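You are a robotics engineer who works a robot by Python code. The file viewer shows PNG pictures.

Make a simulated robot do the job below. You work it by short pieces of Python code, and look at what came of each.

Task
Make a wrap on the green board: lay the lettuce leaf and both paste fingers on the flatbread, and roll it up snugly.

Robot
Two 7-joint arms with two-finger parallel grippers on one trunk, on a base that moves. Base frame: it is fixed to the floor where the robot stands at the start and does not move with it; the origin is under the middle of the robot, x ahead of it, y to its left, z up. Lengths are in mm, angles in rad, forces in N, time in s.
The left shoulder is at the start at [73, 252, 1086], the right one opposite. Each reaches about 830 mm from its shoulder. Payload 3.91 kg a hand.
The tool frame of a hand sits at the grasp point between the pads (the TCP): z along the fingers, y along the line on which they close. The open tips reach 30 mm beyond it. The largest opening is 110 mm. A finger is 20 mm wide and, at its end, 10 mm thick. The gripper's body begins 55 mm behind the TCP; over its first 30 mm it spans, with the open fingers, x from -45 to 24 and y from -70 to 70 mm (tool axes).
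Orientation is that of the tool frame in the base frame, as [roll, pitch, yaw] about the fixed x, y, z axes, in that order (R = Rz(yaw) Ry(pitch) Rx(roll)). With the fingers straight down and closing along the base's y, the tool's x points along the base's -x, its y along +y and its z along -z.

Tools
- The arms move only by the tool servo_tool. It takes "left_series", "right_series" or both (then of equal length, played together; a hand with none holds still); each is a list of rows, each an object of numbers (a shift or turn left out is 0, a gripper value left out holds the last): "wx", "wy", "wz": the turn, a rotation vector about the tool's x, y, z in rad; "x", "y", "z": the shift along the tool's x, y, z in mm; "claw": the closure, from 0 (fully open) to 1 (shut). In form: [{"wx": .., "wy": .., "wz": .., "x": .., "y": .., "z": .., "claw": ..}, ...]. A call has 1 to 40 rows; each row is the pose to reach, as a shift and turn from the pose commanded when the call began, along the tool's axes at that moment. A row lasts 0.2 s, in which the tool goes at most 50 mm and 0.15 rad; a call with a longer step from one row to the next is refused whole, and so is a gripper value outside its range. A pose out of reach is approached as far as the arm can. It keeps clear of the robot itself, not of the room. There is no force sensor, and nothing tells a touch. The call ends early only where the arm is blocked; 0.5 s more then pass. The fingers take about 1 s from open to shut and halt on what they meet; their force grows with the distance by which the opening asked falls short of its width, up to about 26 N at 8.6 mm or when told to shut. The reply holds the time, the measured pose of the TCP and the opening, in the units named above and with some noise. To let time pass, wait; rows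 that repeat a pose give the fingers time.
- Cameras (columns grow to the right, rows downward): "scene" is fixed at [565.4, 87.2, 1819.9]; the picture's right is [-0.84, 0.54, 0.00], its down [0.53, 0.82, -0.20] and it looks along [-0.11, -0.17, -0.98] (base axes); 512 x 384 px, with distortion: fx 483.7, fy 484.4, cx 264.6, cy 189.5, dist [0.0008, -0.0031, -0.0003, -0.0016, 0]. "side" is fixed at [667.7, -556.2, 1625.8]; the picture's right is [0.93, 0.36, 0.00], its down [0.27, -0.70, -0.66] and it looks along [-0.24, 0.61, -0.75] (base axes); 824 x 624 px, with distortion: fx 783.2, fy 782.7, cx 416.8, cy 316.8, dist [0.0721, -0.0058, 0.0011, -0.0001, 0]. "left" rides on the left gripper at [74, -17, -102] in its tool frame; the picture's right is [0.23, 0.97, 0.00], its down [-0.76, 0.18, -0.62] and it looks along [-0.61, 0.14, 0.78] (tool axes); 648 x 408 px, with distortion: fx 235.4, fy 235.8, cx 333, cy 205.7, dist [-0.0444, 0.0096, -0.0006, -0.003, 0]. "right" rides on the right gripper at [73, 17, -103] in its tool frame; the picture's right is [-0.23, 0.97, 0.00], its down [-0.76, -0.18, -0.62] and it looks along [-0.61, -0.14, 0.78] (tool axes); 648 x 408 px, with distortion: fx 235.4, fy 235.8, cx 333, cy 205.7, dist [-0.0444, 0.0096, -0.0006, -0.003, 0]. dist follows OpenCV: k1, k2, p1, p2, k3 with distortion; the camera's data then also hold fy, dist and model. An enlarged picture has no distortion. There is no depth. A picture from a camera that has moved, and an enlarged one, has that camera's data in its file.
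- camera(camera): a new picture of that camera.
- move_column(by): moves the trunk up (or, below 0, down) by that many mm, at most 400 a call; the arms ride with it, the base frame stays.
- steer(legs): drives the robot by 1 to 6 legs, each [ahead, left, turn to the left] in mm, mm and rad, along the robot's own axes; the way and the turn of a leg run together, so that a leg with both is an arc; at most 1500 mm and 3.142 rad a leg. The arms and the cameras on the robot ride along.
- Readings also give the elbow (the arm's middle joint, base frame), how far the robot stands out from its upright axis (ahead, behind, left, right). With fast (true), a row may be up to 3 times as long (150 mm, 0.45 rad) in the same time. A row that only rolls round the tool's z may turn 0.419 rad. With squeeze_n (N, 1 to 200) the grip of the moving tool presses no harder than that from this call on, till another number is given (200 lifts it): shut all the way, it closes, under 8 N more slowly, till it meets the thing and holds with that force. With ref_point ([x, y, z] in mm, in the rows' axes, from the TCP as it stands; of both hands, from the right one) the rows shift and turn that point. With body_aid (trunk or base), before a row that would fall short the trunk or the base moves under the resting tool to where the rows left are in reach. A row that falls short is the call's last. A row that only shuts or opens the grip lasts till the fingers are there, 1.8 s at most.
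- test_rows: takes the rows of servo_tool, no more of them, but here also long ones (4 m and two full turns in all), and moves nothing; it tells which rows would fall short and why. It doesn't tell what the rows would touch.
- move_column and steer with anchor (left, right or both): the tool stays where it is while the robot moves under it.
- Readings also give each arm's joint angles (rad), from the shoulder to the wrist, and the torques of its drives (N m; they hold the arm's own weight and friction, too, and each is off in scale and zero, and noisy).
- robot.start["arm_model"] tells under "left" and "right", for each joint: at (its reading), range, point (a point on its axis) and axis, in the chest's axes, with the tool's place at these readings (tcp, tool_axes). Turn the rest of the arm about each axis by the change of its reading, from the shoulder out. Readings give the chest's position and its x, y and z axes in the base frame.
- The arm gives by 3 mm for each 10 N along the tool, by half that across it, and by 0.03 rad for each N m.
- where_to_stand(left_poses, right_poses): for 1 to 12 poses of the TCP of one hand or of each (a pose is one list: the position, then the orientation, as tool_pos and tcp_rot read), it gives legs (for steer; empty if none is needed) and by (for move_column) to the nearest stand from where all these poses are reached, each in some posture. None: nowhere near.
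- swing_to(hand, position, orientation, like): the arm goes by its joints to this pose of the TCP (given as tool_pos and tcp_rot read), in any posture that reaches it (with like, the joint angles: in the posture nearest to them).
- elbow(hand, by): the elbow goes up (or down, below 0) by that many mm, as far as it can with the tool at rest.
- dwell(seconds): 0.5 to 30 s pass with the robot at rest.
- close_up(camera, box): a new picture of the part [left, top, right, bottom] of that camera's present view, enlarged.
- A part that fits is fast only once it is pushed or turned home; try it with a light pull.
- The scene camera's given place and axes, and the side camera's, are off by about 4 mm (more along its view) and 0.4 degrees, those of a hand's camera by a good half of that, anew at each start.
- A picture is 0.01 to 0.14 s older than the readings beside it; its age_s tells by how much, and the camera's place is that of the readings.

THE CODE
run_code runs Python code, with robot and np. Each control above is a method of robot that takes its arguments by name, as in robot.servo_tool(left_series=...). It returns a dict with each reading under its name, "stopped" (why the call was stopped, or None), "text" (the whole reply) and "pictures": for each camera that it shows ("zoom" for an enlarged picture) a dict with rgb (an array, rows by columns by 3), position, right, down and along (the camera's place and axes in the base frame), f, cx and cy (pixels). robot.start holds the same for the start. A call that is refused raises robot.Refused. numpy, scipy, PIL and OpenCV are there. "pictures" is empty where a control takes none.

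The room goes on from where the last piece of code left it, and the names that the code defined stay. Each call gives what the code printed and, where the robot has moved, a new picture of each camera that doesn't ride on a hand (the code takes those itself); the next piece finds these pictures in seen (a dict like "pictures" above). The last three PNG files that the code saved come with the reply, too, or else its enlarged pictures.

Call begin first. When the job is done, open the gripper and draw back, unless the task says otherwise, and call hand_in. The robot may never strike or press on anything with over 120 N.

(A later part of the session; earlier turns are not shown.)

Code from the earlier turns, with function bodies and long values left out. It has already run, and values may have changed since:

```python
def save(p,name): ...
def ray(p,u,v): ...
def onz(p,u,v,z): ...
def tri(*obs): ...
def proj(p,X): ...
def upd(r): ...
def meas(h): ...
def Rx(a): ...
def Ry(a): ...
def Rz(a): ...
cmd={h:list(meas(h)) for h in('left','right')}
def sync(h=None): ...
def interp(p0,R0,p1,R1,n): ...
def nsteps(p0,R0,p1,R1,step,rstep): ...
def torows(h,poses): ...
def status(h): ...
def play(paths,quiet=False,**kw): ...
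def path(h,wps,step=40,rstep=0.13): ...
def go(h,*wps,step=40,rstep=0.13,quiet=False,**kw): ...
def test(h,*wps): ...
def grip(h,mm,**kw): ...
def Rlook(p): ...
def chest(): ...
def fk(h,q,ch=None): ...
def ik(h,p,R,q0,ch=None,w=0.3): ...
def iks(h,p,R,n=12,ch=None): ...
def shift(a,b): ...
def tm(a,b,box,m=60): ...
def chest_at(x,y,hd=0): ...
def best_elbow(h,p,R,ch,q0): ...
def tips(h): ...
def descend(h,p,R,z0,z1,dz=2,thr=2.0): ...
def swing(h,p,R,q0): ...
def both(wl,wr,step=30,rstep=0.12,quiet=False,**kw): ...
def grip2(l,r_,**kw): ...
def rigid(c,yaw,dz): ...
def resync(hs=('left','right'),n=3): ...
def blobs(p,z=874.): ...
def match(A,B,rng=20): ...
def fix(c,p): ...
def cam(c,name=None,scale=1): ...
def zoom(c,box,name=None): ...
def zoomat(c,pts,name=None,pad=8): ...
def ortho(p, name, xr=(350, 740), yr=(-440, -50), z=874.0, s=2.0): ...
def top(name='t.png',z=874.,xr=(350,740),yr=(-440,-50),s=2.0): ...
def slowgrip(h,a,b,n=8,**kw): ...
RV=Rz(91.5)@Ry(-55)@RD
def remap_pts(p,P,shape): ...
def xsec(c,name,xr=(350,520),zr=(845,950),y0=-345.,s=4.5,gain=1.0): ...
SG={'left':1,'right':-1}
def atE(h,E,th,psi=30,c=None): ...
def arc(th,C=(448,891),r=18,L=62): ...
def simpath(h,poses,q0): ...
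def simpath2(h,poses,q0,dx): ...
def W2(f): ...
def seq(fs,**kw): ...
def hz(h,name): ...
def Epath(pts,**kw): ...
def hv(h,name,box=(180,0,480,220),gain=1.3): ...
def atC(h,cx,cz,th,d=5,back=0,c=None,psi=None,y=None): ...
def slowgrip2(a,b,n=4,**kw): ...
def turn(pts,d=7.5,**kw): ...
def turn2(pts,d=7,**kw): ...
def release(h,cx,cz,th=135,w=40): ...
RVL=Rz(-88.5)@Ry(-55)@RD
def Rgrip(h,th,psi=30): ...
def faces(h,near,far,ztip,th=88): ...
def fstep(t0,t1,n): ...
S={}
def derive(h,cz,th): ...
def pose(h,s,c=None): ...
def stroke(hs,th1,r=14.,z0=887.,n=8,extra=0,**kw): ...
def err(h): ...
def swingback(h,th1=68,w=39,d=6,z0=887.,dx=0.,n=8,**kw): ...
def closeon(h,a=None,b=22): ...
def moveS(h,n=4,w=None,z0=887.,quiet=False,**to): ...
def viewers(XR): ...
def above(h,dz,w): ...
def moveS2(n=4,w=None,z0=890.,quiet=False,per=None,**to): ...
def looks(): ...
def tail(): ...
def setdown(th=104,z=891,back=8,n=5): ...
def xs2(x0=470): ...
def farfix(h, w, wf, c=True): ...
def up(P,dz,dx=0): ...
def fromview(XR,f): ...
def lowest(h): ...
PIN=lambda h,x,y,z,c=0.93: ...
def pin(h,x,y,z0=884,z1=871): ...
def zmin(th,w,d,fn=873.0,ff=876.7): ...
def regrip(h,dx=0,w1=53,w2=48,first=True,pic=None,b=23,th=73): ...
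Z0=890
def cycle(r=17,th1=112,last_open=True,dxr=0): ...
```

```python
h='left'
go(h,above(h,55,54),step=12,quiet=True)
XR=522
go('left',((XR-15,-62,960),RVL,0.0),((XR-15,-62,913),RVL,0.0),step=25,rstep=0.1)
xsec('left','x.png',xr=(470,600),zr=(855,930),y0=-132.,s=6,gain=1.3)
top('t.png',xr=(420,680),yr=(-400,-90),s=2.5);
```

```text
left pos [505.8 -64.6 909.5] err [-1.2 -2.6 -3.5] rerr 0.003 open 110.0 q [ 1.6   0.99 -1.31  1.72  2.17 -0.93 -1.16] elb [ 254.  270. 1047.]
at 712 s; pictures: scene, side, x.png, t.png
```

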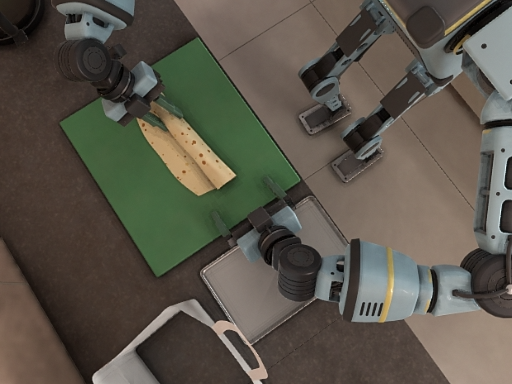

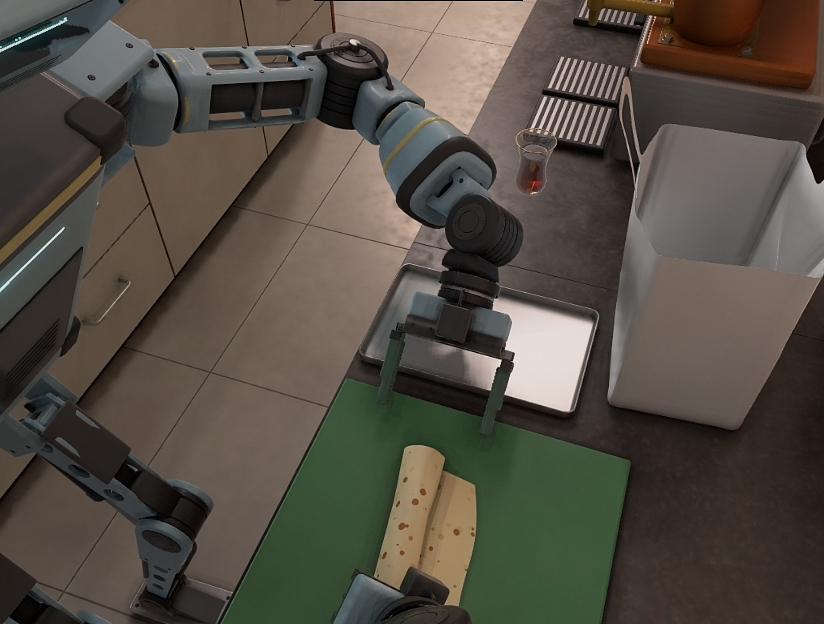

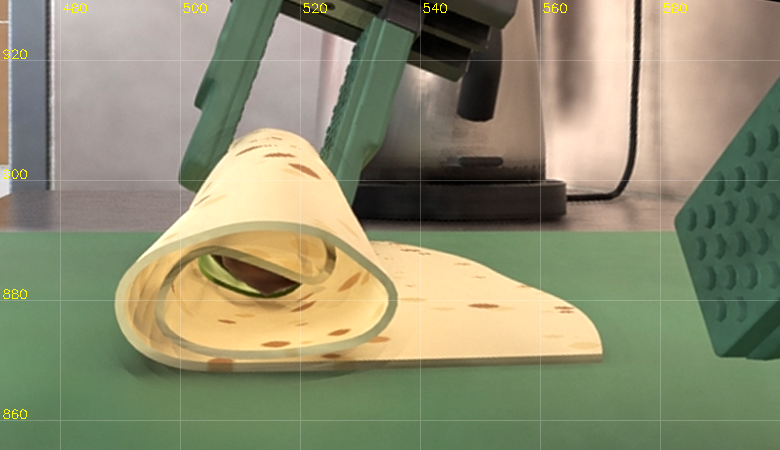

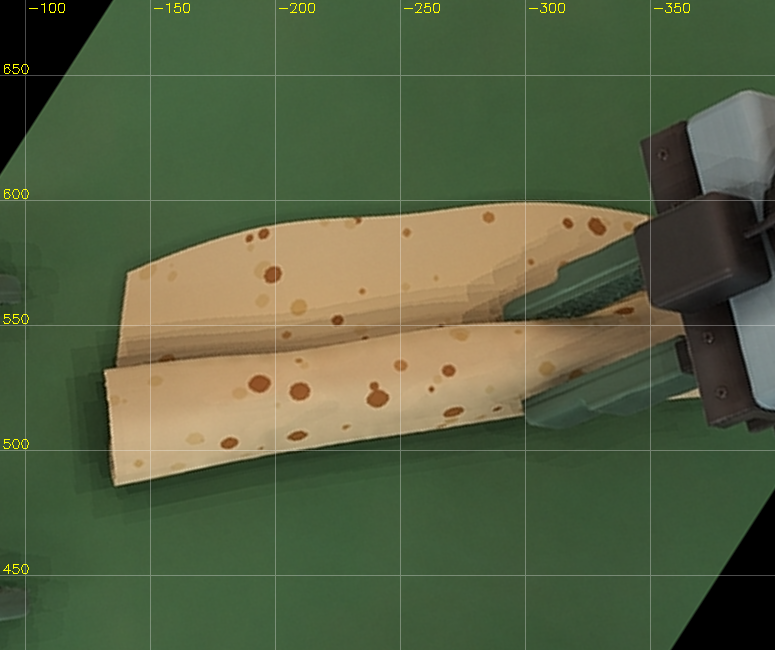

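```python
h='left'
S[h].update(cx=523,cz=890,th=88,d=5,y=-195)
go(h,((XR-15,-62,960),RVL,0.4),above(h,55,54),step=25,rstep=0.1)
resync((h,))
go(h,above(h,30,54),above(h,0,54),step=8)
def cycle(r=17,thl=112,thr=112,last_open=True,dxr=0,b=29,rs=True):
    if rs: resync(('left',),n=2)
    regrip('left',first=False,b=b,th=72)
    swingback('right',88,w=56,d=5,n=4,dx=dxr,z0=Z0,quiet=True);hv('right','r0.png',(195,0,445,250));print(err('right'))
    regrip('right',first=False,b=b,th=72+112-thr,w2=50);tail()
    stroke(('left','right'),thl,r=r,z0=Z0,n=9,squeeze_n=3);tail()
    if last_open: swingback('left',88,w=54,d=5,n=5,dx=0,z0=Z0);tail()
    hv('left','l.png',(215,0,465,250));zoom('side',[300,400,510,624],'s.png')
cycle(dxr=2,thr=107,rs=False)
```

```text
left pos [ 520.7 -190.2  966.1] err [-1.3 -0.4 -1.6] rerr 0.004 open 80.0 q [ 2.03  0.58 -1.54  1.72  1.73 -1.13 -0.43] elb [ 358.  167. 1125.]
left resync [-1.  -0.7 -1.9] 0.004
left pos [ 524.5 -189.8  911.4] err [ 2.5 -0.  -1.3] rerr 0.005 open 53.9 q [ 1.95  0.58 -1.59  1.7   1.66 -1.04 -0.46] elb [ 354.  166. 1100.]
left opening 32.1 None
opened 56.4 [ 1.7 -2.4  1.2]
right {'cx': 540.8, 'cz': 890.0, 'th': 88.0, 'd': 5.0, 'y': -302.0, 'w': 29.4}
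[ 0.6 -2.4  0.6]
right opening 35.8 None
tail [581.5, 589.5, 592.8]
left pos [ 544.  -189.2  917.9] err [0.9 0.  2.3] rerr 0.008 open 31.9 q [ 1.9   0.41 -1.5   1.26  2.04 -1.38 -0.65] elb [ 376.  111. 1087.]
right pos [ 561.  -307.8  916.1] err [ 1.1 -1.1 -0.2] rerr 0.004 open 34.6 q [ 2.02  0.34 -1.72  1.09  2.23 -1.4  -0.87] elb [ 384. -580. 1117.]
left {'cx': 534.9, 'cz': 894.5, 'th': 112.0, 'd': 5.0, 'y': -195.0, 'w': 29.2}
right {'cx': 551.2, 'cz': 895.2, 'th': 112.0, 'd': 5.0, 'y': -302.0, 'w': 29.4}
tail [575.8, 584.8, 588.8]
opened 54.0 [3.  0.9 1.8]
left pos [ 534.8 -189.8  914.4] err [ 1.  -0.   1.7] rerr 0.004 open 54.0 q [ 1.95  0.56 -1.58  1.66  1.67 -1.05 -0.49] elb [ 356.  160. 1103.]
left {'cx': 534.9, 'cz': 890.0, 'th': 88.0, 'd': 5.0, 'y': -195.0, 'w': 29.2}
tail [576.0, 585.0, 589.2]
at 730 s; pictures: scene, side, r0.png, l.png, s.png
```

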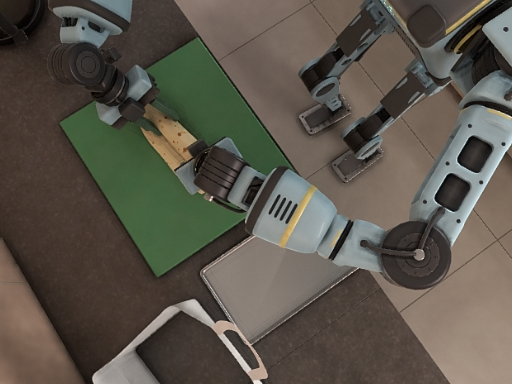

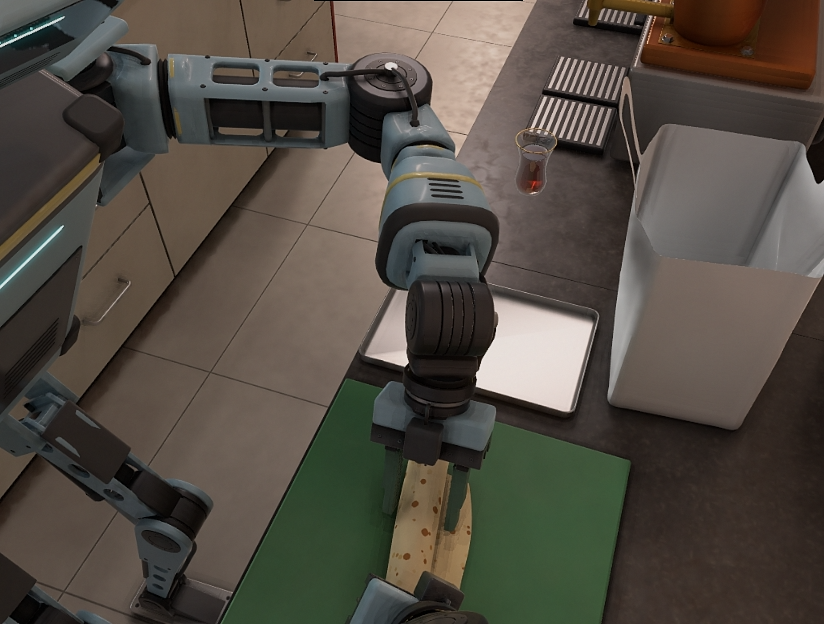

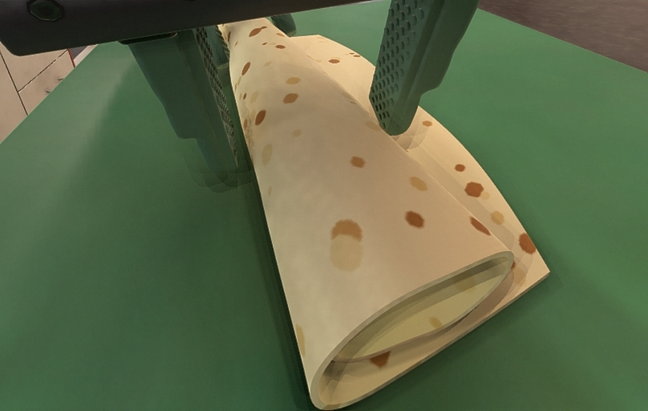

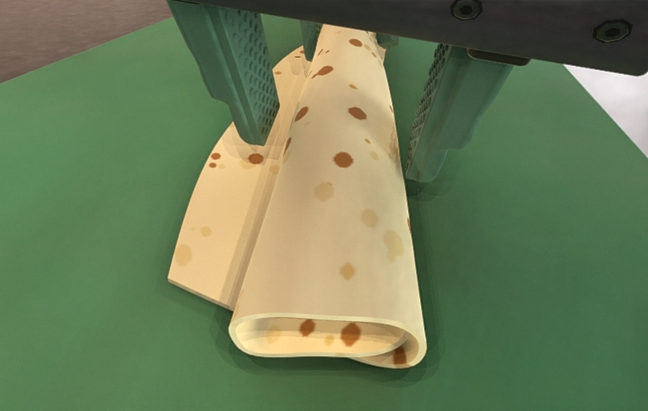

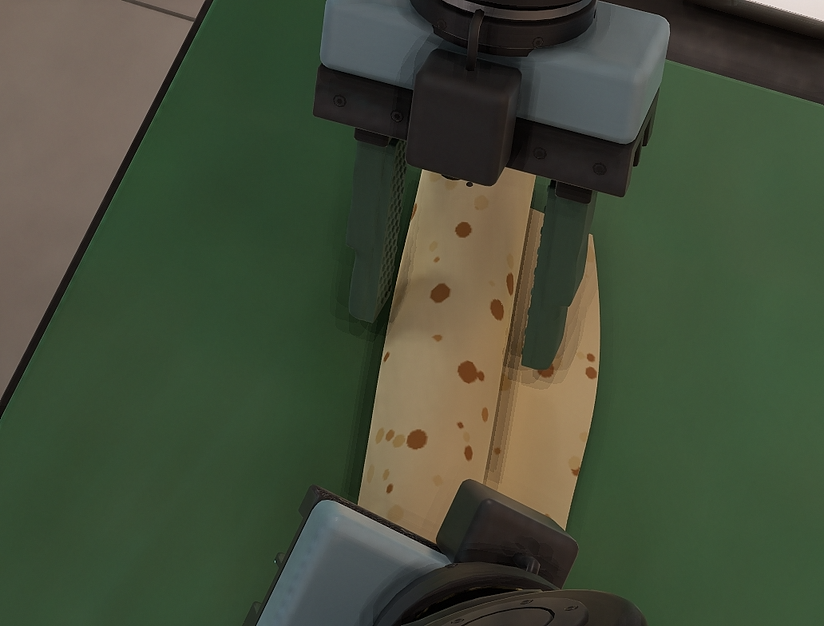

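```python
S['left']['cx']=531.5
resync(('left',),n=2)
regrip('left',first=False,b=29,th=72)
swingback('right',88,w=57,d=5,n=4,dx=0,z0=Z0,quiet=True);hv('right','r0.png',(195,0,445,250));print(err('right'))
regrip('right',first=False,b=29,th=77,w2=51);tail()
S['right']['cx']-=9;go('right',pose('right',S['right']),step=2,squeeze_n=3);tail()
stroke(('left','right'),112,r=17,z0=Z0,n=9,squeeze_n=3);tail()
swingback('left',88,w=55,d=5,n=5,dx=0,z0=Z0);tail()
hv('left','l.png',(215,0,465,250));zoom('side',[300,400,510,624],'s.png');
```

```text
left resync [1.2 0.  1.6] 0.004
left opening 33.4 None
opened 56.8 [ 1.1 -0.3 -0.8]
right {'cx': 551.2, 'cz': 890.0, 'th': 88.0, 'd': 5.0, 'y': -302.0, 'w': 29.4}
[ 2.3 -2.3 -2. ]
right opening 33.7 None
tail [574.0, 582.8, 586.8]
right pos [ 538.6 -309.1  911.4] err [ 1.3 -1.5 -0.7] rerr 0.003 open 33.1 q [ 2.17  0.59 -1.89  1.75  1.68 -0.77 -0.56] elb [ 358. -659. 1152.]
tail [574.0, 582.5, 586.0]
left pos [ 551.5 -191.5  914.5] err [-0.1 -2.3 -1.3] rerr 0.005 open 33.6 q [ 1.91  0.39 -1.52  1.2   2.06 -1.39 -0.69] elb [ 380.  106. 1090.]
right pos [ 561.7 -308.7  913.6] err [ 0.4 -2.  -2.1] rerr 0.003 open 33.3 q [ 2.02  0.33 -1.74  1.08  2.25 -1.39 -0.88] elb [ 387. -577. 1120.]
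left {'cx': 543.4, 'cz': 894.8, 'th': 112.0, 'd': 5.0, 'y': -195.0, 'w': 29.2}
right {'cx': 552.6, 'cz': 894.7, 'th': 112.0, 'd': 5.0, 'y': -302.0, 'w': 29.4}
tail [None, 579.0, 582.5]
opened 54.4 [-0.3 -0.1 -1.5]
left pos [ 541.8 -190.4  911.9] err [-0.5 -0.6 -0.8] rerr 0.004 open 54.4 q [ 1.97  0.55 -1.61  1.61  1.71 -1.04 -0.53] elb [ 362.  154. 1104.]
left {'cx': 543.4, 'cz': 890.0, 'th': 88.0, 'd': 5.0, 'y': -195.0, 'w': 29.2}
tail [None, 578.8, 582.0]
at 746 s; pictures: scene, side, r0.png, l.png, s.png
```

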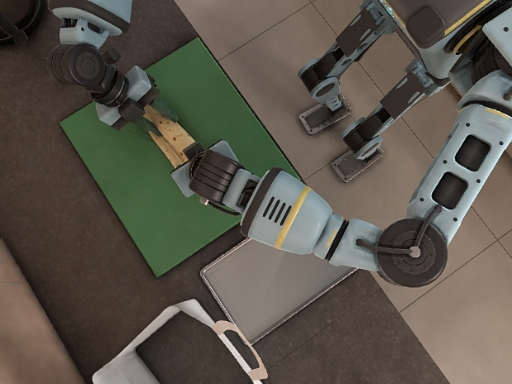

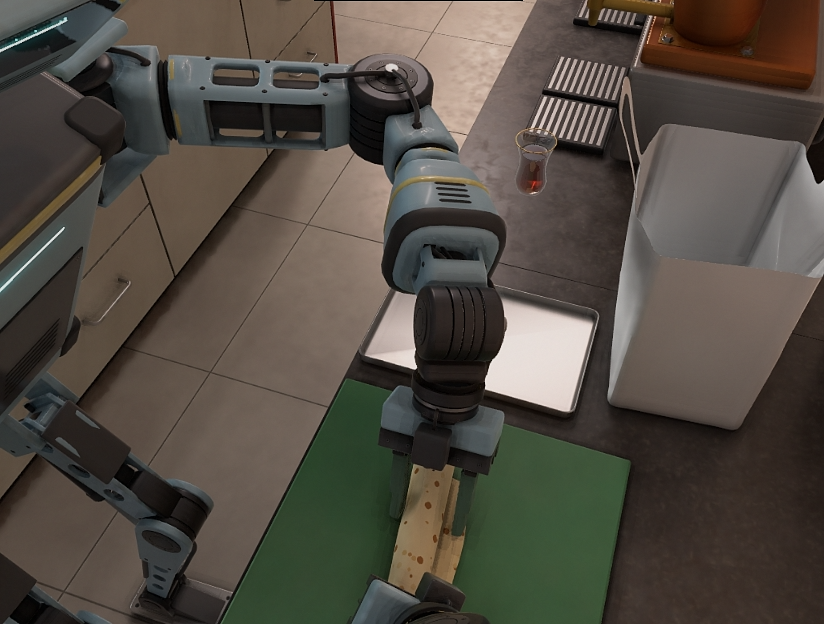

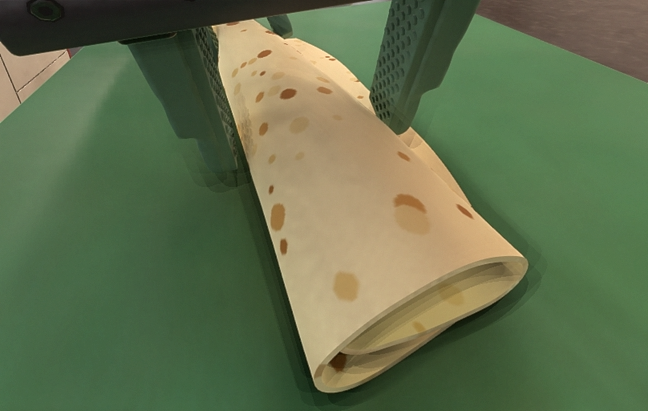

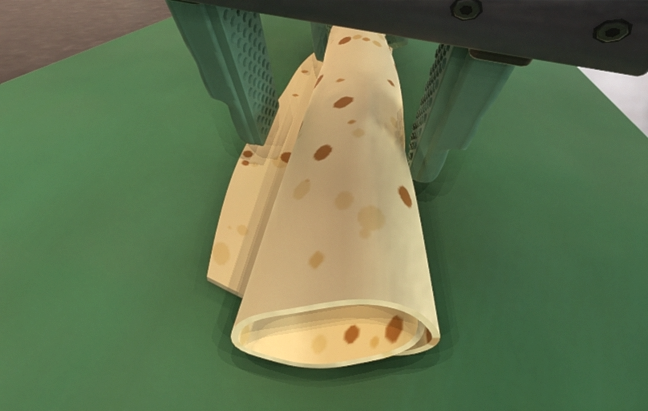

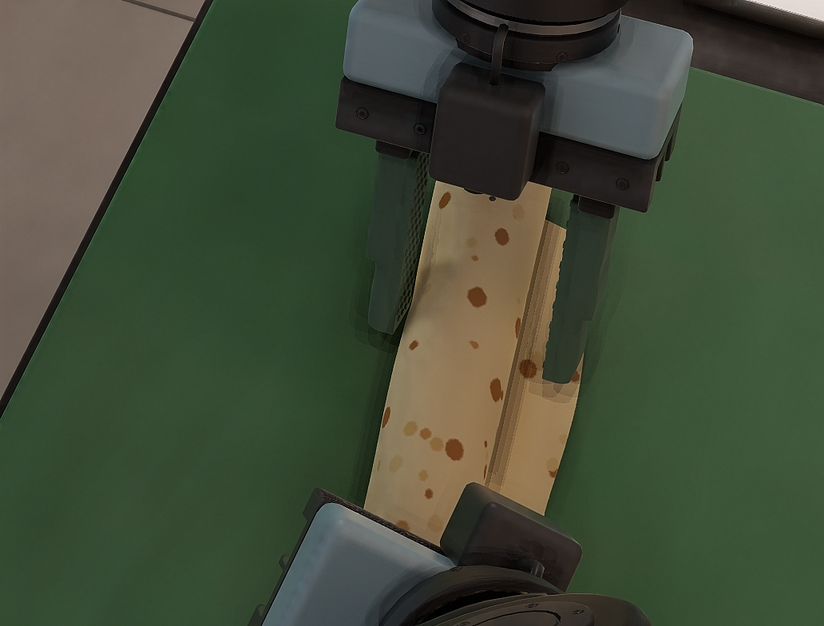

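```python
S['left']['cx']=538.5
moveS('left',n=4,w=52,z0=Z0,th=74,quiet=True);closeon('left',b=31)
swingback('right',88,w=59,d=5,n=4,dx=0,z0=Z0,quiet=True);hv('right','r0.png',(195,0,445,250));print(err('right'))
h='right'
go(h,above(h,55,59),step=12,quiet=True)
XR=555
go('right',((XR+15,-430,958),RV,0.0),((XR+15,-430,911),RV,0.0),step=25,rstep=0.1)
xsec('right','x.png',xr=(500,630),zr=(855,930),y0=-362.,s=6,gain=1.3)
top('t.png',xr=(420,680),yr=(-400,-90),s=2.5);
```

```text
left opening 33.2 None
opened 59.5 [-0.8 -0.7 -1.3]
right {'cx': 552.6, 'cz': 890.0, 'th': 88.0, 'd': 5.0, 'y': -302.0, 'w': 29.4}
[ 1.8 -0.7 -0.6]
right pos [ 570.4 -432.1  910.1] err [ 0.4 -2.1 -0.9] rerr 0.0 open 110.0 q [ 1.81  0.83 -1.53  1.37  2.4  -1.05 -1.4 ] elb [ 302. -722. 1074.]
at 755 s; pictures: scene, side, r0.png, x.png, t.png
```

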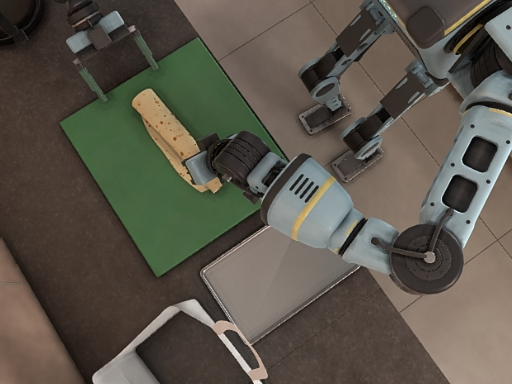

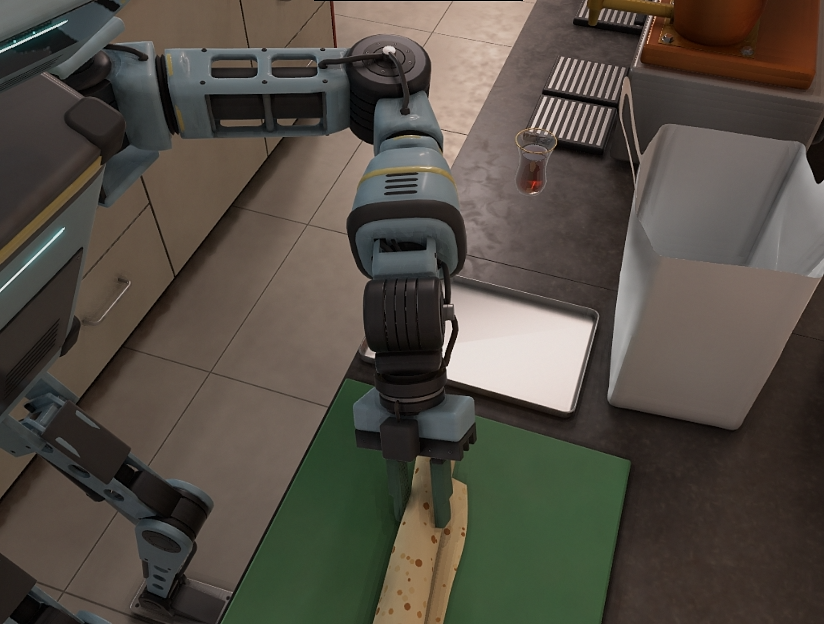

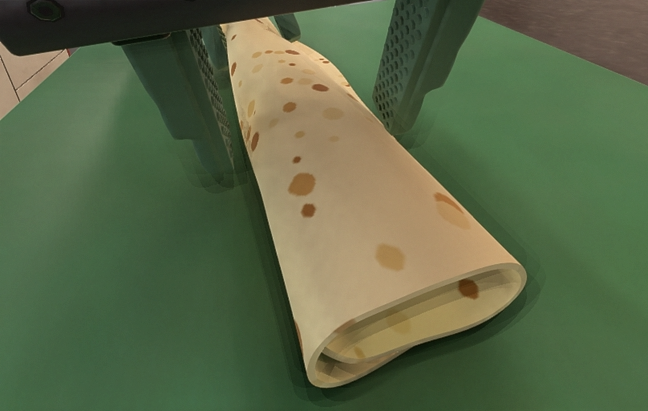

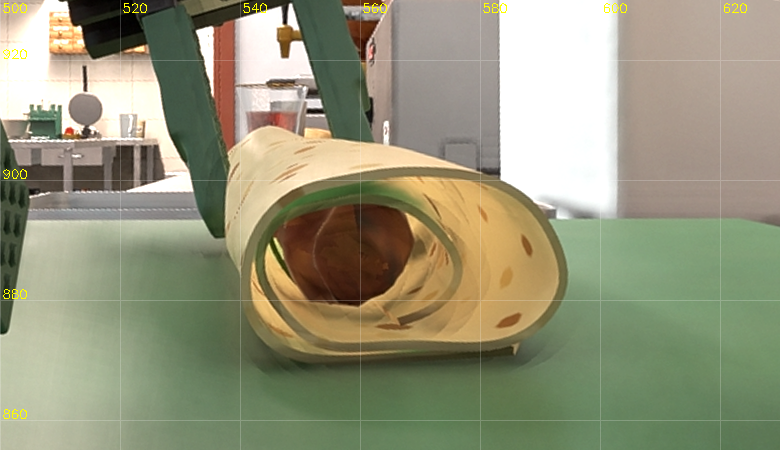

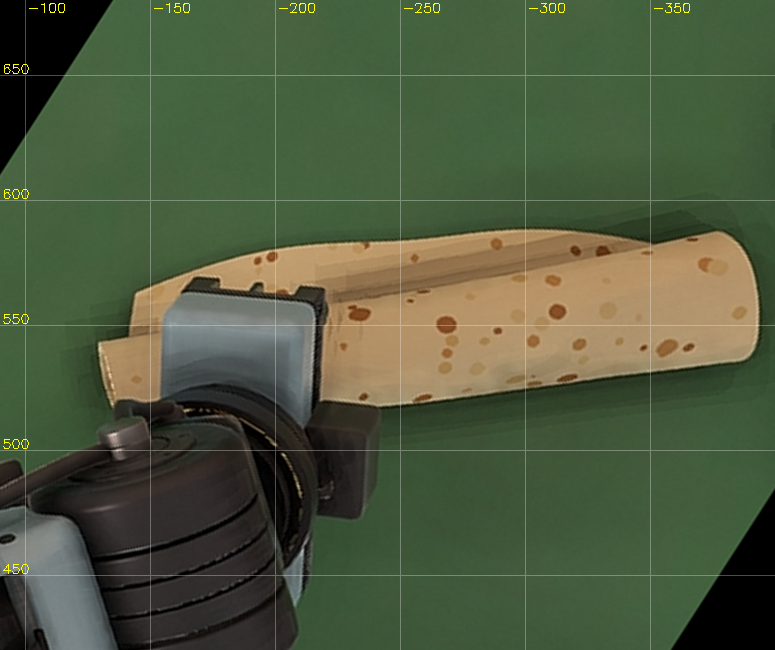

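```python
h='left'
go(h,pose(h,S[h],1-42/110),quiet=True,squeeze_n=3);moveS(h,n=4,w=60,z0=893,th=88,quiet=True)
go(h,above(h,55,60),step=12,quiet=True)
go('left',((530-15,-62,960),RVL,0.0),((530-15,-62,914),RVL,0.0),step=25,rstep=0.1)
upd(robot.dwell(seconds=3))
xs2(490);top('t.png',xr=(420,680),yr=(-400,-90),s=2.5);
```

```text
left pos [516.1 -62.3 913.3] err [ 1.1 -0.3 -0.7] rerr 0.006 open 109.5 q [ 1.65  0.98 -1.35  1.69  2.2  -0.94 -1.19] elb [ 257.  264. 1055.]
at 764 s; pictures: scene, side, x.png, t.png
```

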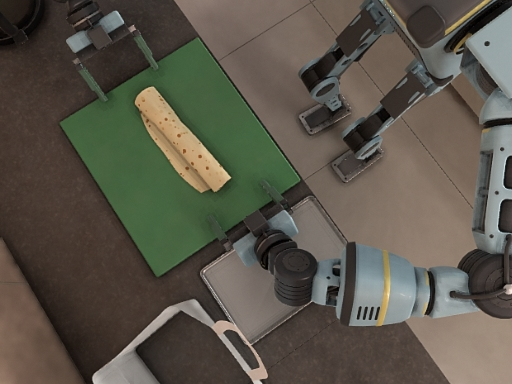

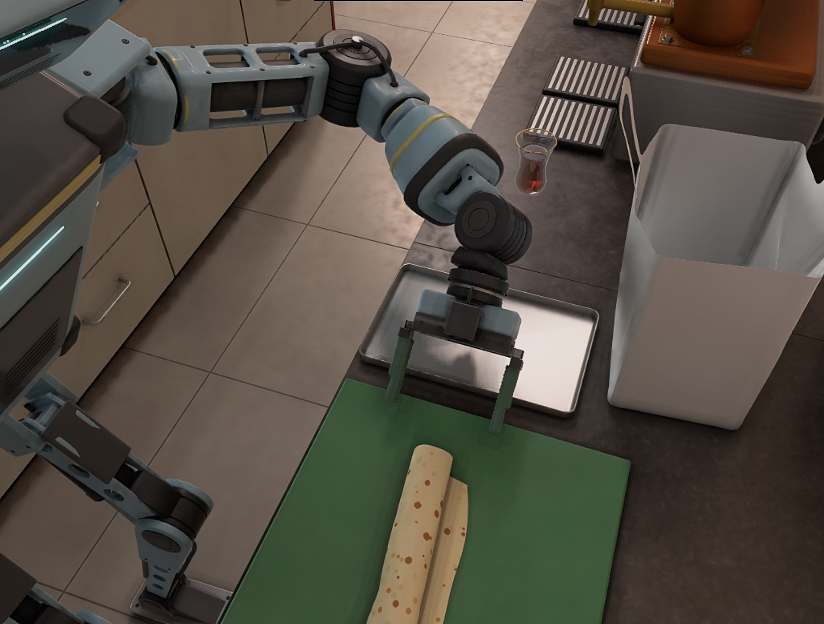

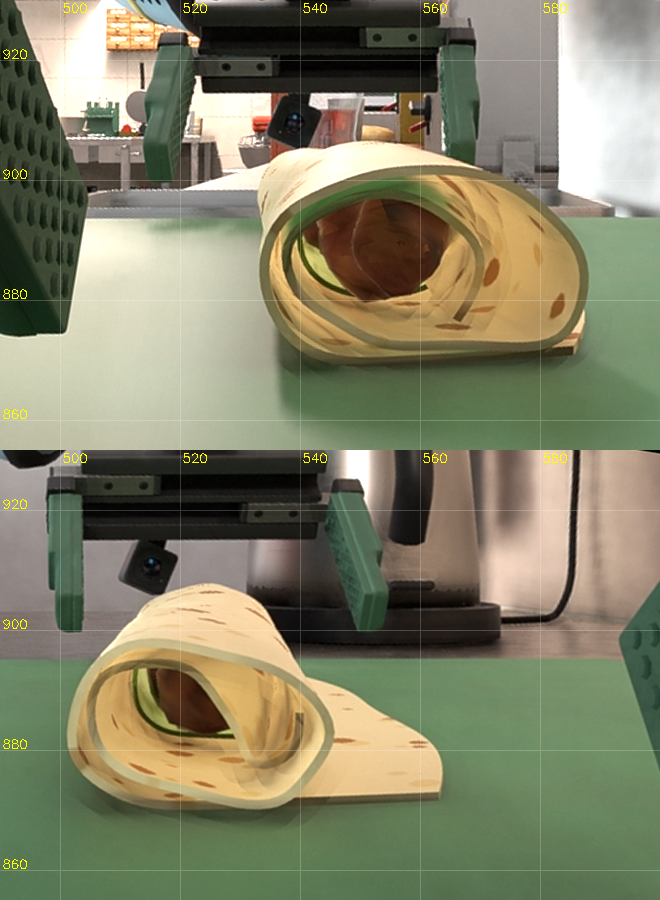

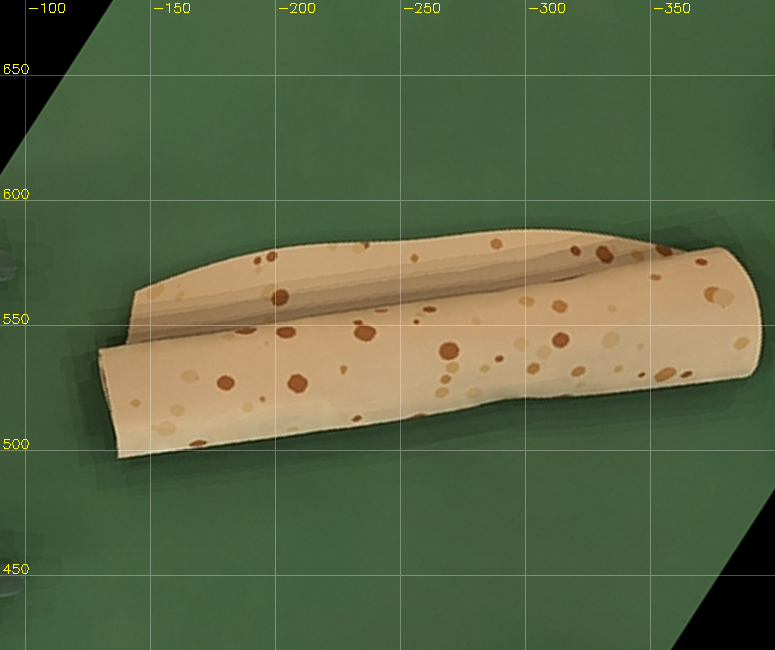

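```python
YAW=7.0
def Rgrip(h,th,psi=30):
    s=SG[h];c,n=np.cos(np.radians(psi)),np.sin(np.radians(psi))
    x=np.array([n,s*c,0]);z=np.array([c,-s*n,0]);return Rz(YAW)@Ry(th)@np.stack([x,np.cross(z,x),z],1)
Z0=891
S['left'].update(cx=530,cz=Z0,th=88,d=5,y=-195);S['right'].update(cx=547.5,cz=Z0,th=88,d=5,y=-302)
both([((515,-62,960),RVL,0.4),above('left',55,60)],[((570,-430,958),RV,0.4),above('right',55,60)],step=25,rstep=0.1)
resync()
seq([lambda h:above(h,30,60),lambda h:above(h,0,60)],step=8)
for h in S: print(h,test(h,pose(h,dict(S[h],cx=S[h]['cx']+50,th=108))[:2])['text'])
looks()
```

```text
left pos [ 527.1 -190.   967.2] err [-1.5 -0.1 -1.5] rerr 0.003 open 79.7 q [ 2.09  0.58 -1.61  1.73  1.73 -1.07 -0.34] elb [ 356.  165. 1139.]
right pos [ 545.2 -308.5  968.3] err [-2.2 -1.2 -0.4] rerr 0.001 open 79.3 q [ 2.19  0.53 -1.77  1.55  2.02 -1.06 -0.8 ] elb [ 362. -639. 1169.]
left resync [-1.2 -0.2 -1.5] 0.001
right resync [-3.3 -1.4 -1.4] 0.002
left pos [ 530.2 -190.7  914.8] err [ 1.6 -0.8  1.1] rerr 0.006 open 59.2 q [ 2.    0.57 -1.66  1.7   1.65 -0.99 -0.36] elb [ 359.  161. 1115.]
right pos [ 552.3 -306.3  915.2] err [4.9 1.  1.5] rerr 0.004 open 60.0 q [ 2.1   0.5  -1.81  1.5   1.98 -0.99 -0.85] elb [ 368. -632. 1139.]
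every row is in reach
left every row is in reach
every row is in reach
right every row is in reach
at 769 s; pictures: scene, side, l.png, r.png, s.png
```

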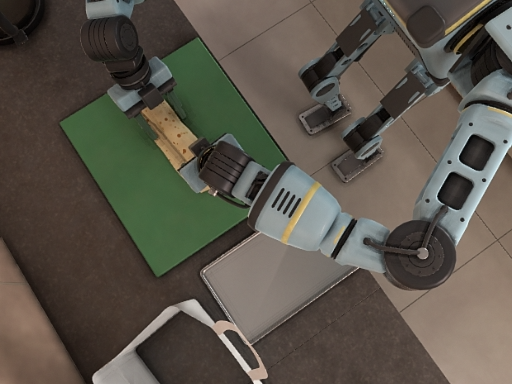

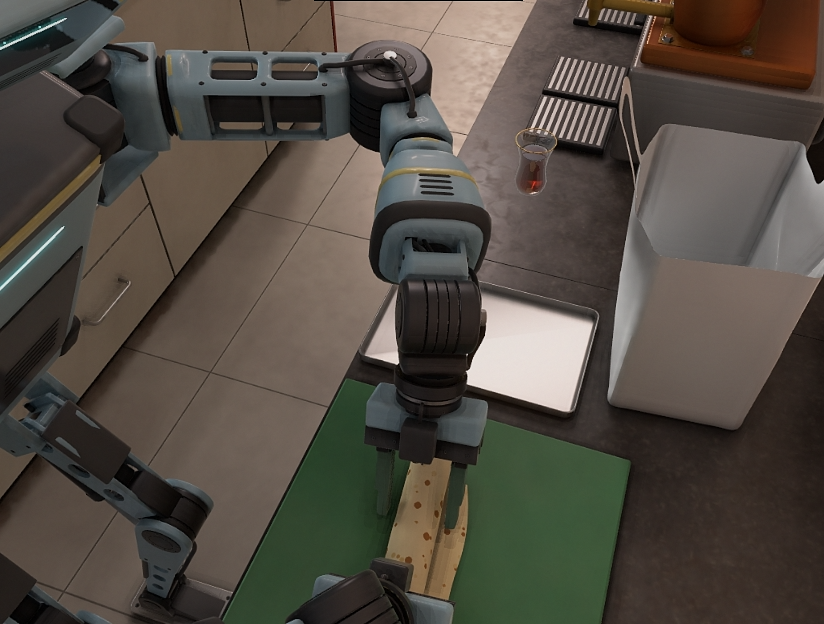

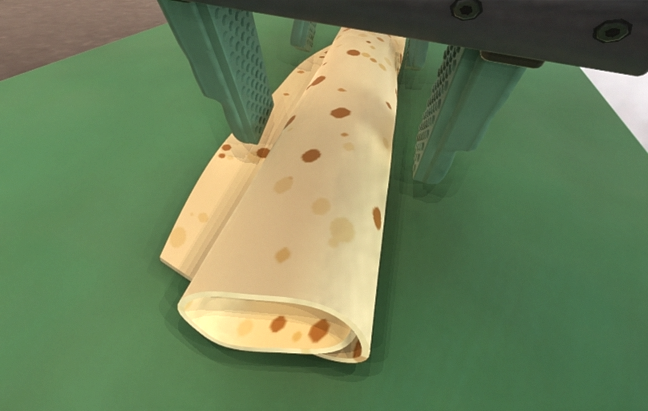

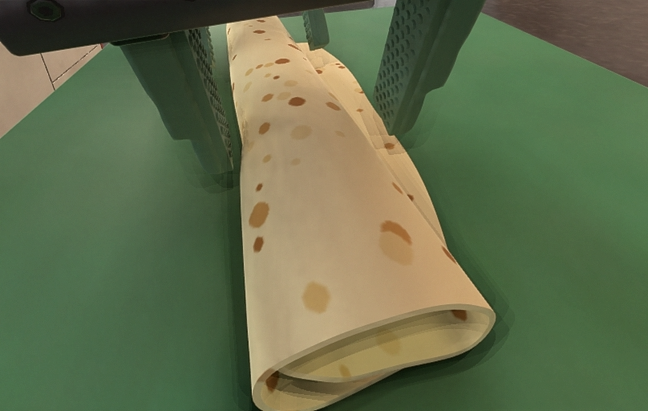

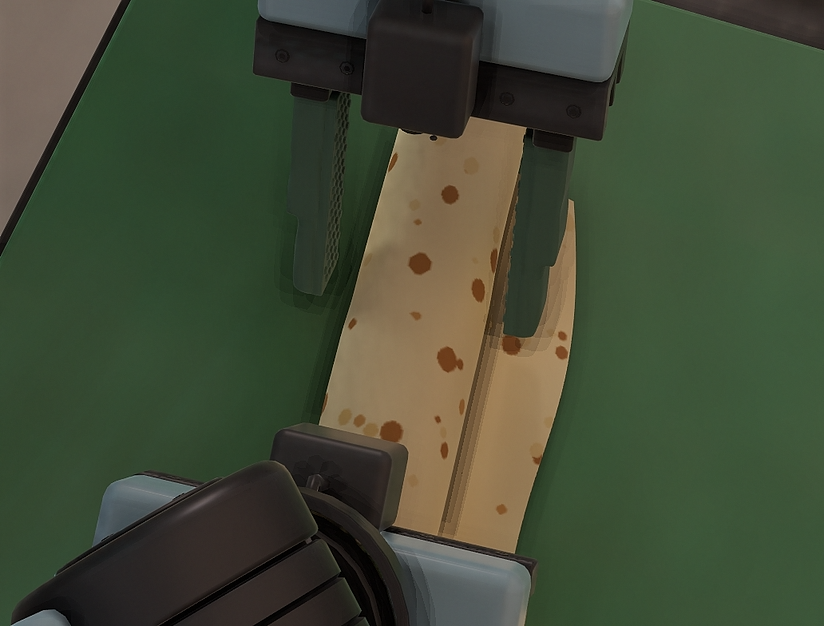

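```python
for h in S: cmd[h][0]=cmd[h][0]+0.6*(meas(h)[0]-cmd[h][0])
moveS2(n=4,w=54,z0=Z0,th=76,per={'left':dict(cx=531.5),'right':dict(cx=546.5)})
slowgrip2(52,30,6,squeeze_n=3)
def rem():
    return tail()
stroke(('left','right'),107,r=19,z0=Z0,n=8,squeeze_n=3);tail()
swingback('left',88,w=58,d=5,n=4,dx=0,z0=Z0);hv('left','l0.png',(215,0,465,250))
regrip('left',first=False,b=30,th=74,w2=53)
swingback('right',88,w=60,d=5,n=4,dx=0,z0=Z0);hv('right','r0.png',(195,0,445,250));tail()
zoom('side',[320,420,510,624],'s.png');
```

```text
left pos [ 527.  -192.9  913.2] err [ 1.6 -2.2  0.2] rerr 0.002 open 55.2 q [ 2.02  0.61 -1.7   1.86  1.36 -0.91 -0.2 ] elb [ 354.  172. 1117.]
right pos [ 543.5 -307.4  911.2] err [ 1.8  0.7 -1.8] rerr 0.003 open 53.9 q [ 2.14  0.58 -1.86  1.71  1.73 -0.79 -0.7 ] elb [ 356. -653. 1150.]
open 31.2 32.4 None
left pos [ 548.  -190.2  915.5] err [ 0.3 -1.5  1.3] rerr 0.006 open 31.2 q [ 1.96  0.46 -1.59  1.36  2.02 -1.23 -0.58] elb [ 374.  127. 1097.]
right pos [ 565.9 -305.7  913.8] err [ 1.9  0.4 -0.5] rerr 0.007 open 32.3 q [ 2.06  0.32 -1.78  1.1   2.25 -1.35 -0.98] elb [ 385. -576. 1126.]
left {'cx': 541.8, 'cz': 892.5, 'th': 107.0, 'd': 5.0, 'y': -195.0, 'w': 29.2}
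right {'cx': 556.8, 'cz': 892.6, 'th': 107.0, 'd': 5.0, 'y': -302.0, 'w': 29.4}
tail [None, 577.5, 581.2]
opened 58.5 [ 0.5 -0.9 -1.1]
left pos [ 540.7 -190.4  914.8] err [ 0.3 -0.5  1.1] rerr 0.007 open 58.5 q [ 2.02  0.56 -1.67  1.66  1.7  -0.98 -0.41] elb [ 364.  158. 1120.]
left {'cx': 541.8, 'cz': 891.0, 'th': 88.0, 'd': 5.0, 'y': -195.0, 'w': 29.2}
left opening 29.4 None
opened 60.2 [ 2.  -0.4  0.6]
right pos [ 560.  -308.2  913. ] err [ 3.4 -0.9 -0.7] rerr 0.005 open 60.2 q [ 2.11  0.5  -1.8   1.48  1.99 -1.   -0.87] elb [ 368. -632. 1139.]
right {'cx': 556.8, 'cz': 891.0, 'th': 88.0, 'd': 5.0, 'y': -302.0, 'w': 29.4}
tail [572.5, 580.2, 583.2]
at 784 s; pictures: scene, side, l0.png, r0.png, s.png
```

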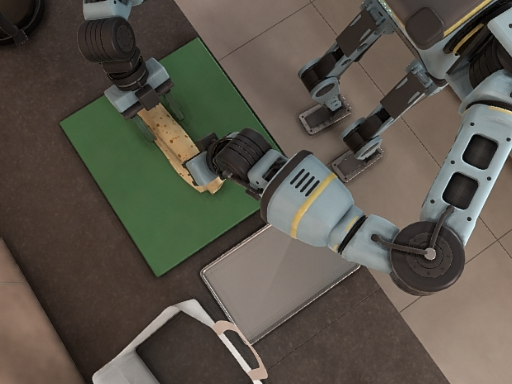

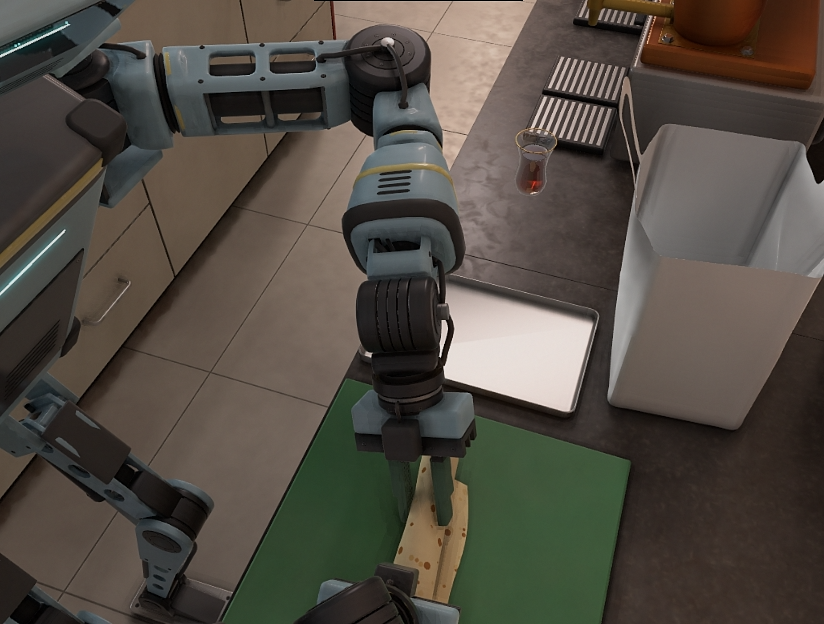

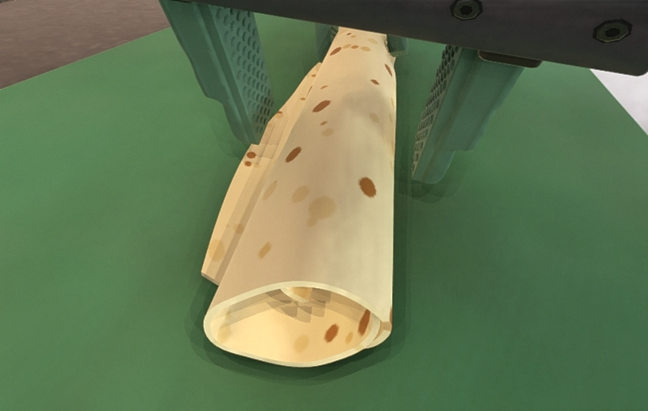

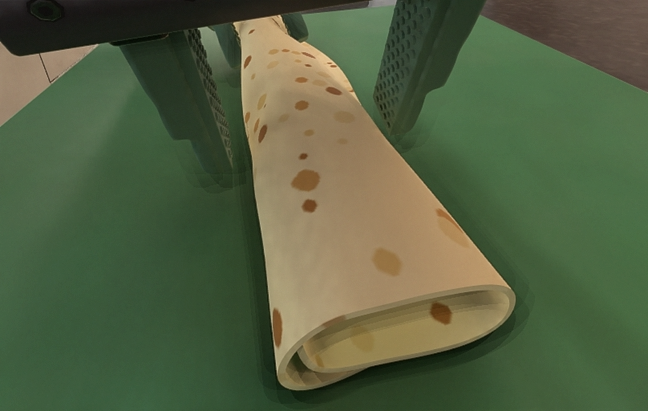

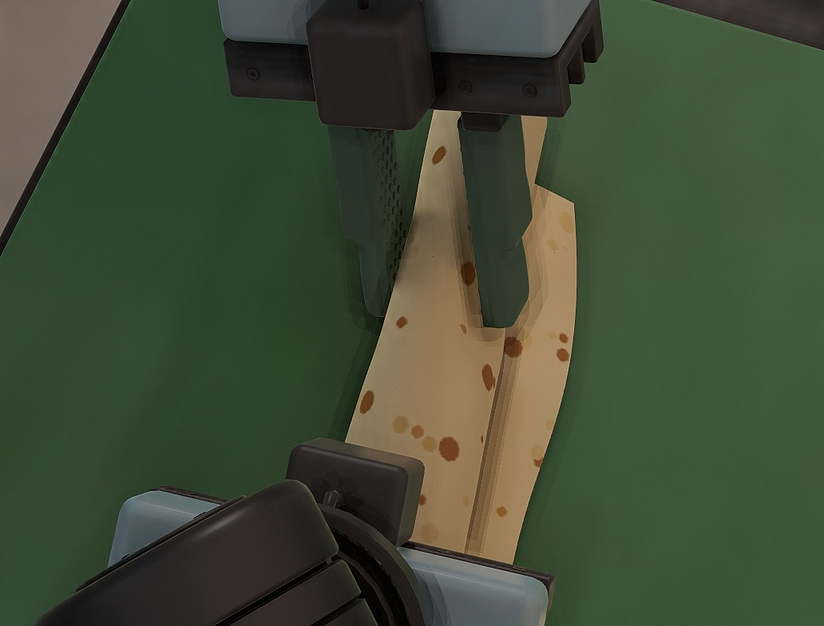

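```python
Z0=890
slowgrip('left',30,26,2,squeeze_n=3)
regrip('right',first=False,b=28,th=77,w2=54)
stroke(('left','right'),108,r=19,z0=Z0,n=8,squeeze_n=3);tail()
swingback('left',88,w=58,d=5,n=4,dx=0,z0=Z0);hv('left','l0.png',(215,0,465,250))
regrip('left',first=False,b=26,th=74,w2=53)
swingback('right',88,w=60,d=5,n=4,dx=0,z0=Z0);hv('right','r0.png',(195,0,445,250));tail()
zoom('side',[320,420,510,624],'s.png');
```

```text
left opening 28.9 None
right opening 33.0 None
left pos [ 561.4 -189.   915. ] err [ 2.  -0.4  0.9] rerr 0.009 open 29.3 q [ 1.95  0.42 -1.58  1.26  2.04 -1.27 -0.63] elb [ 373.  117. 1103.]
right pos [ 575.2 -308.   913.1] err [ 0.6 -2.  -1.6] rerr 0.004 open 33.1 q [ 2.03  0.29 -1.75  1.    2.24 -1.4  -1.01] elb [ 391. -565. 1120.]
left {'cx': 553.1, 'cz': 892.5, 'th': 108.0, 'd': 5.0, 'y': -195.0, 'w': 29.2}
right {'cx': 567.1, 'cz': 893.1, 'th': 108.0, 'd': 5.0, 'y': -302.0, 'w': 29.4}
tail [562.8, 580.0, 583.5]
opened 58.6 [ 0.9  0.4 -0.5]
left pos [ 552.8 -190.8  914.3] err [ 1.2 -0.9  1.6] rerr 0.005 open 58.6 q [ 2.01  0.54 -1.68  1.6   1.71 -0.98 -0.45] elb [ 362.  152. 1120.]
left {'cx': 553.1, 'cz': 890.0, 'th': 88.0, 'd': 5.0, 'y': -195.0, 'w': 29.2}
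left opening 28.1 None
opened 60.2 [ 2.6 -0.6 -1.1]
right pos [ 568.  -308.5  913.2] err [ 1.1 -1.2  0.5] rerr 0.006 open 60.2 q [ 2.11  0.47 -1.82  1.42  2.03 -1.   -0.91] elb [ 368. -621. 1142.]
right {'cx': 567.1, 'cz': 890.0, 'th': 88.0, 'd': 5.0, 'y': -302.0, 'w': 29.4}
tail [573.0, 581.0, 583.5]
at 800 s; pictures: scene, side, l0.png, r0.png, s.png
```

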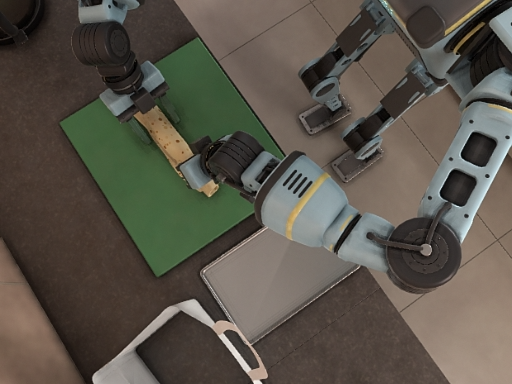

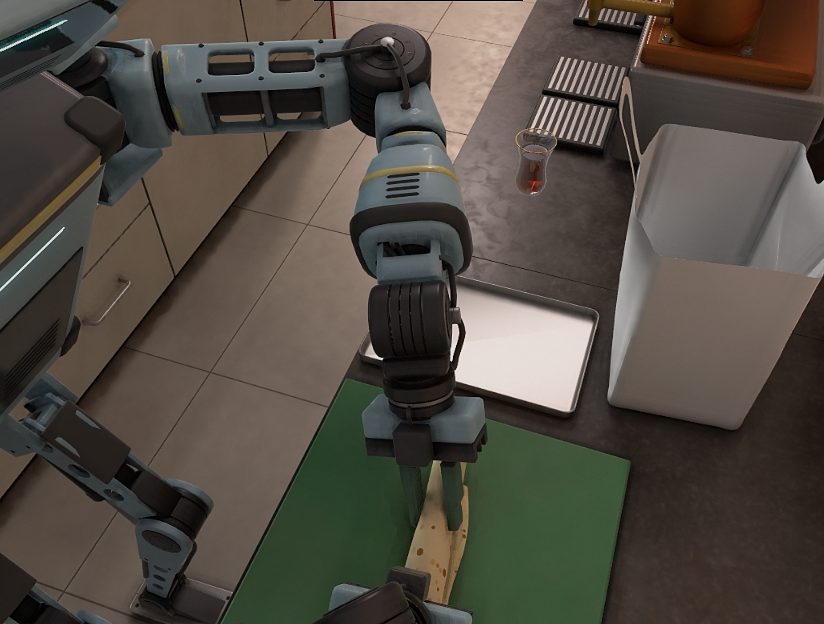

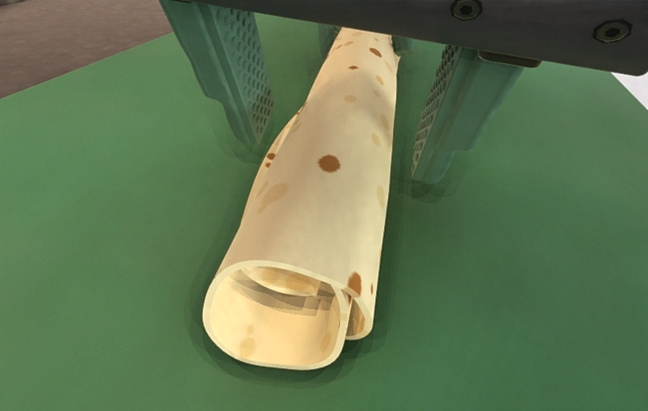

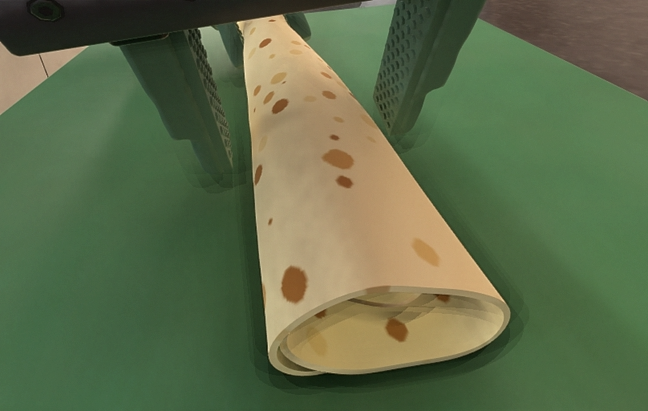

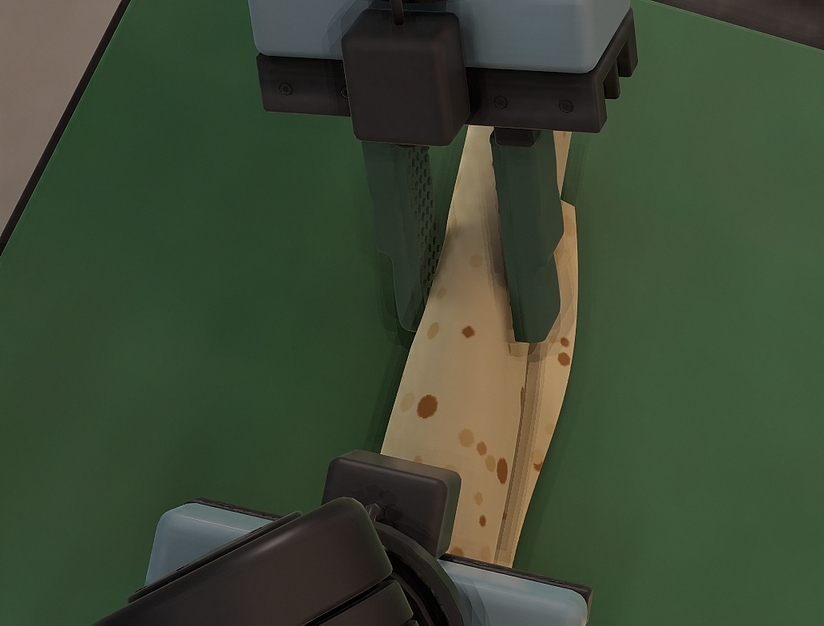

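```python
S['right']['cx']=569.5
regrip('right',first=False,b=28,th=81,w2=54)
stroke(('left','right'),108,r=19,z0=Z0,n=8,squeeze_n=3)
swingback('left',88,w=58,d=5,n=4,dx=0,z0=Z0);hv('left','l0.png',(215,0,465,250))
regrip('left',first=False,b=26,th=74,w2=53)
swingback('right',88,w=60,d=5,n=4,dx=0,z0=Z0);hv('right','r0.png',(195,0,445,250));tail()
zoom('side',[320,420,510,624],'s.png');
```

```text
right opening 33.1 None
left pos [ 570.6 -188.   914.5] err [-0.   0.6  0.5] rerr 0.008 open 28.4 q [ 1.96  0.4  -1.59  1.2   2.06 -1.28 -0.67] elb [ 379.  108. 1100.]
right pos [ 586.2 -304.6  914.7] err [ 0.2  1.4 -0. ] rerr 0.002 open 33.0 q [ 2.03  0.25 -1.75  0.92  2.25 -1.43 -1.04] elb [ 392. -551. 1120.]
left {'cx': 564.3, 'cz': 892.4, 'th': 108.0, 'd': 5.0, 'y': -195.0, 'w': 29.2}
right {'cx': 578.5, 'cz': 893.1, 'th': 108.0, 'd': 5.0, 'y': -302.0, 'w': 29.4}
opened 58.6 [ 0.7  0.  -0. ]
left pos [ 562.4 -190.1  912.4] err [-0.5 -0.2 -0.3] rerr 0.008 open 58.6 q [ 2.03  0.52 -1.69  1.56  1.75 -0.98 -0.49] elb [ 365.  147. 1122.]
left {'cx': 564.3, 'cz': 890.0, 'th': 88.0, 'd': 5.0, 'y': -195.0, 'w': 29.2}
left opening 27.5 None
opened 59.9 [ 1.8  1.1 -0.3]
right pos [ 580.3 -306.7  912.1] err [ 2.   0.6 -0.6] rerr 0.005 open 59.9 q [ 2.09  0.44 -1.8   1.36  2.03 -1.03 -0.94] elb [ 373. -613. 1138.]
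right {'cx': 578.5, 'cz': 890.0, 'th': 88.0, 'd': 5.0, 'y': -302.0, 'w': 29.4}
tail [None, 582.8, 584.8]
at 815 s; pictures: scene, side, l0.png, r0.png, s.png
```

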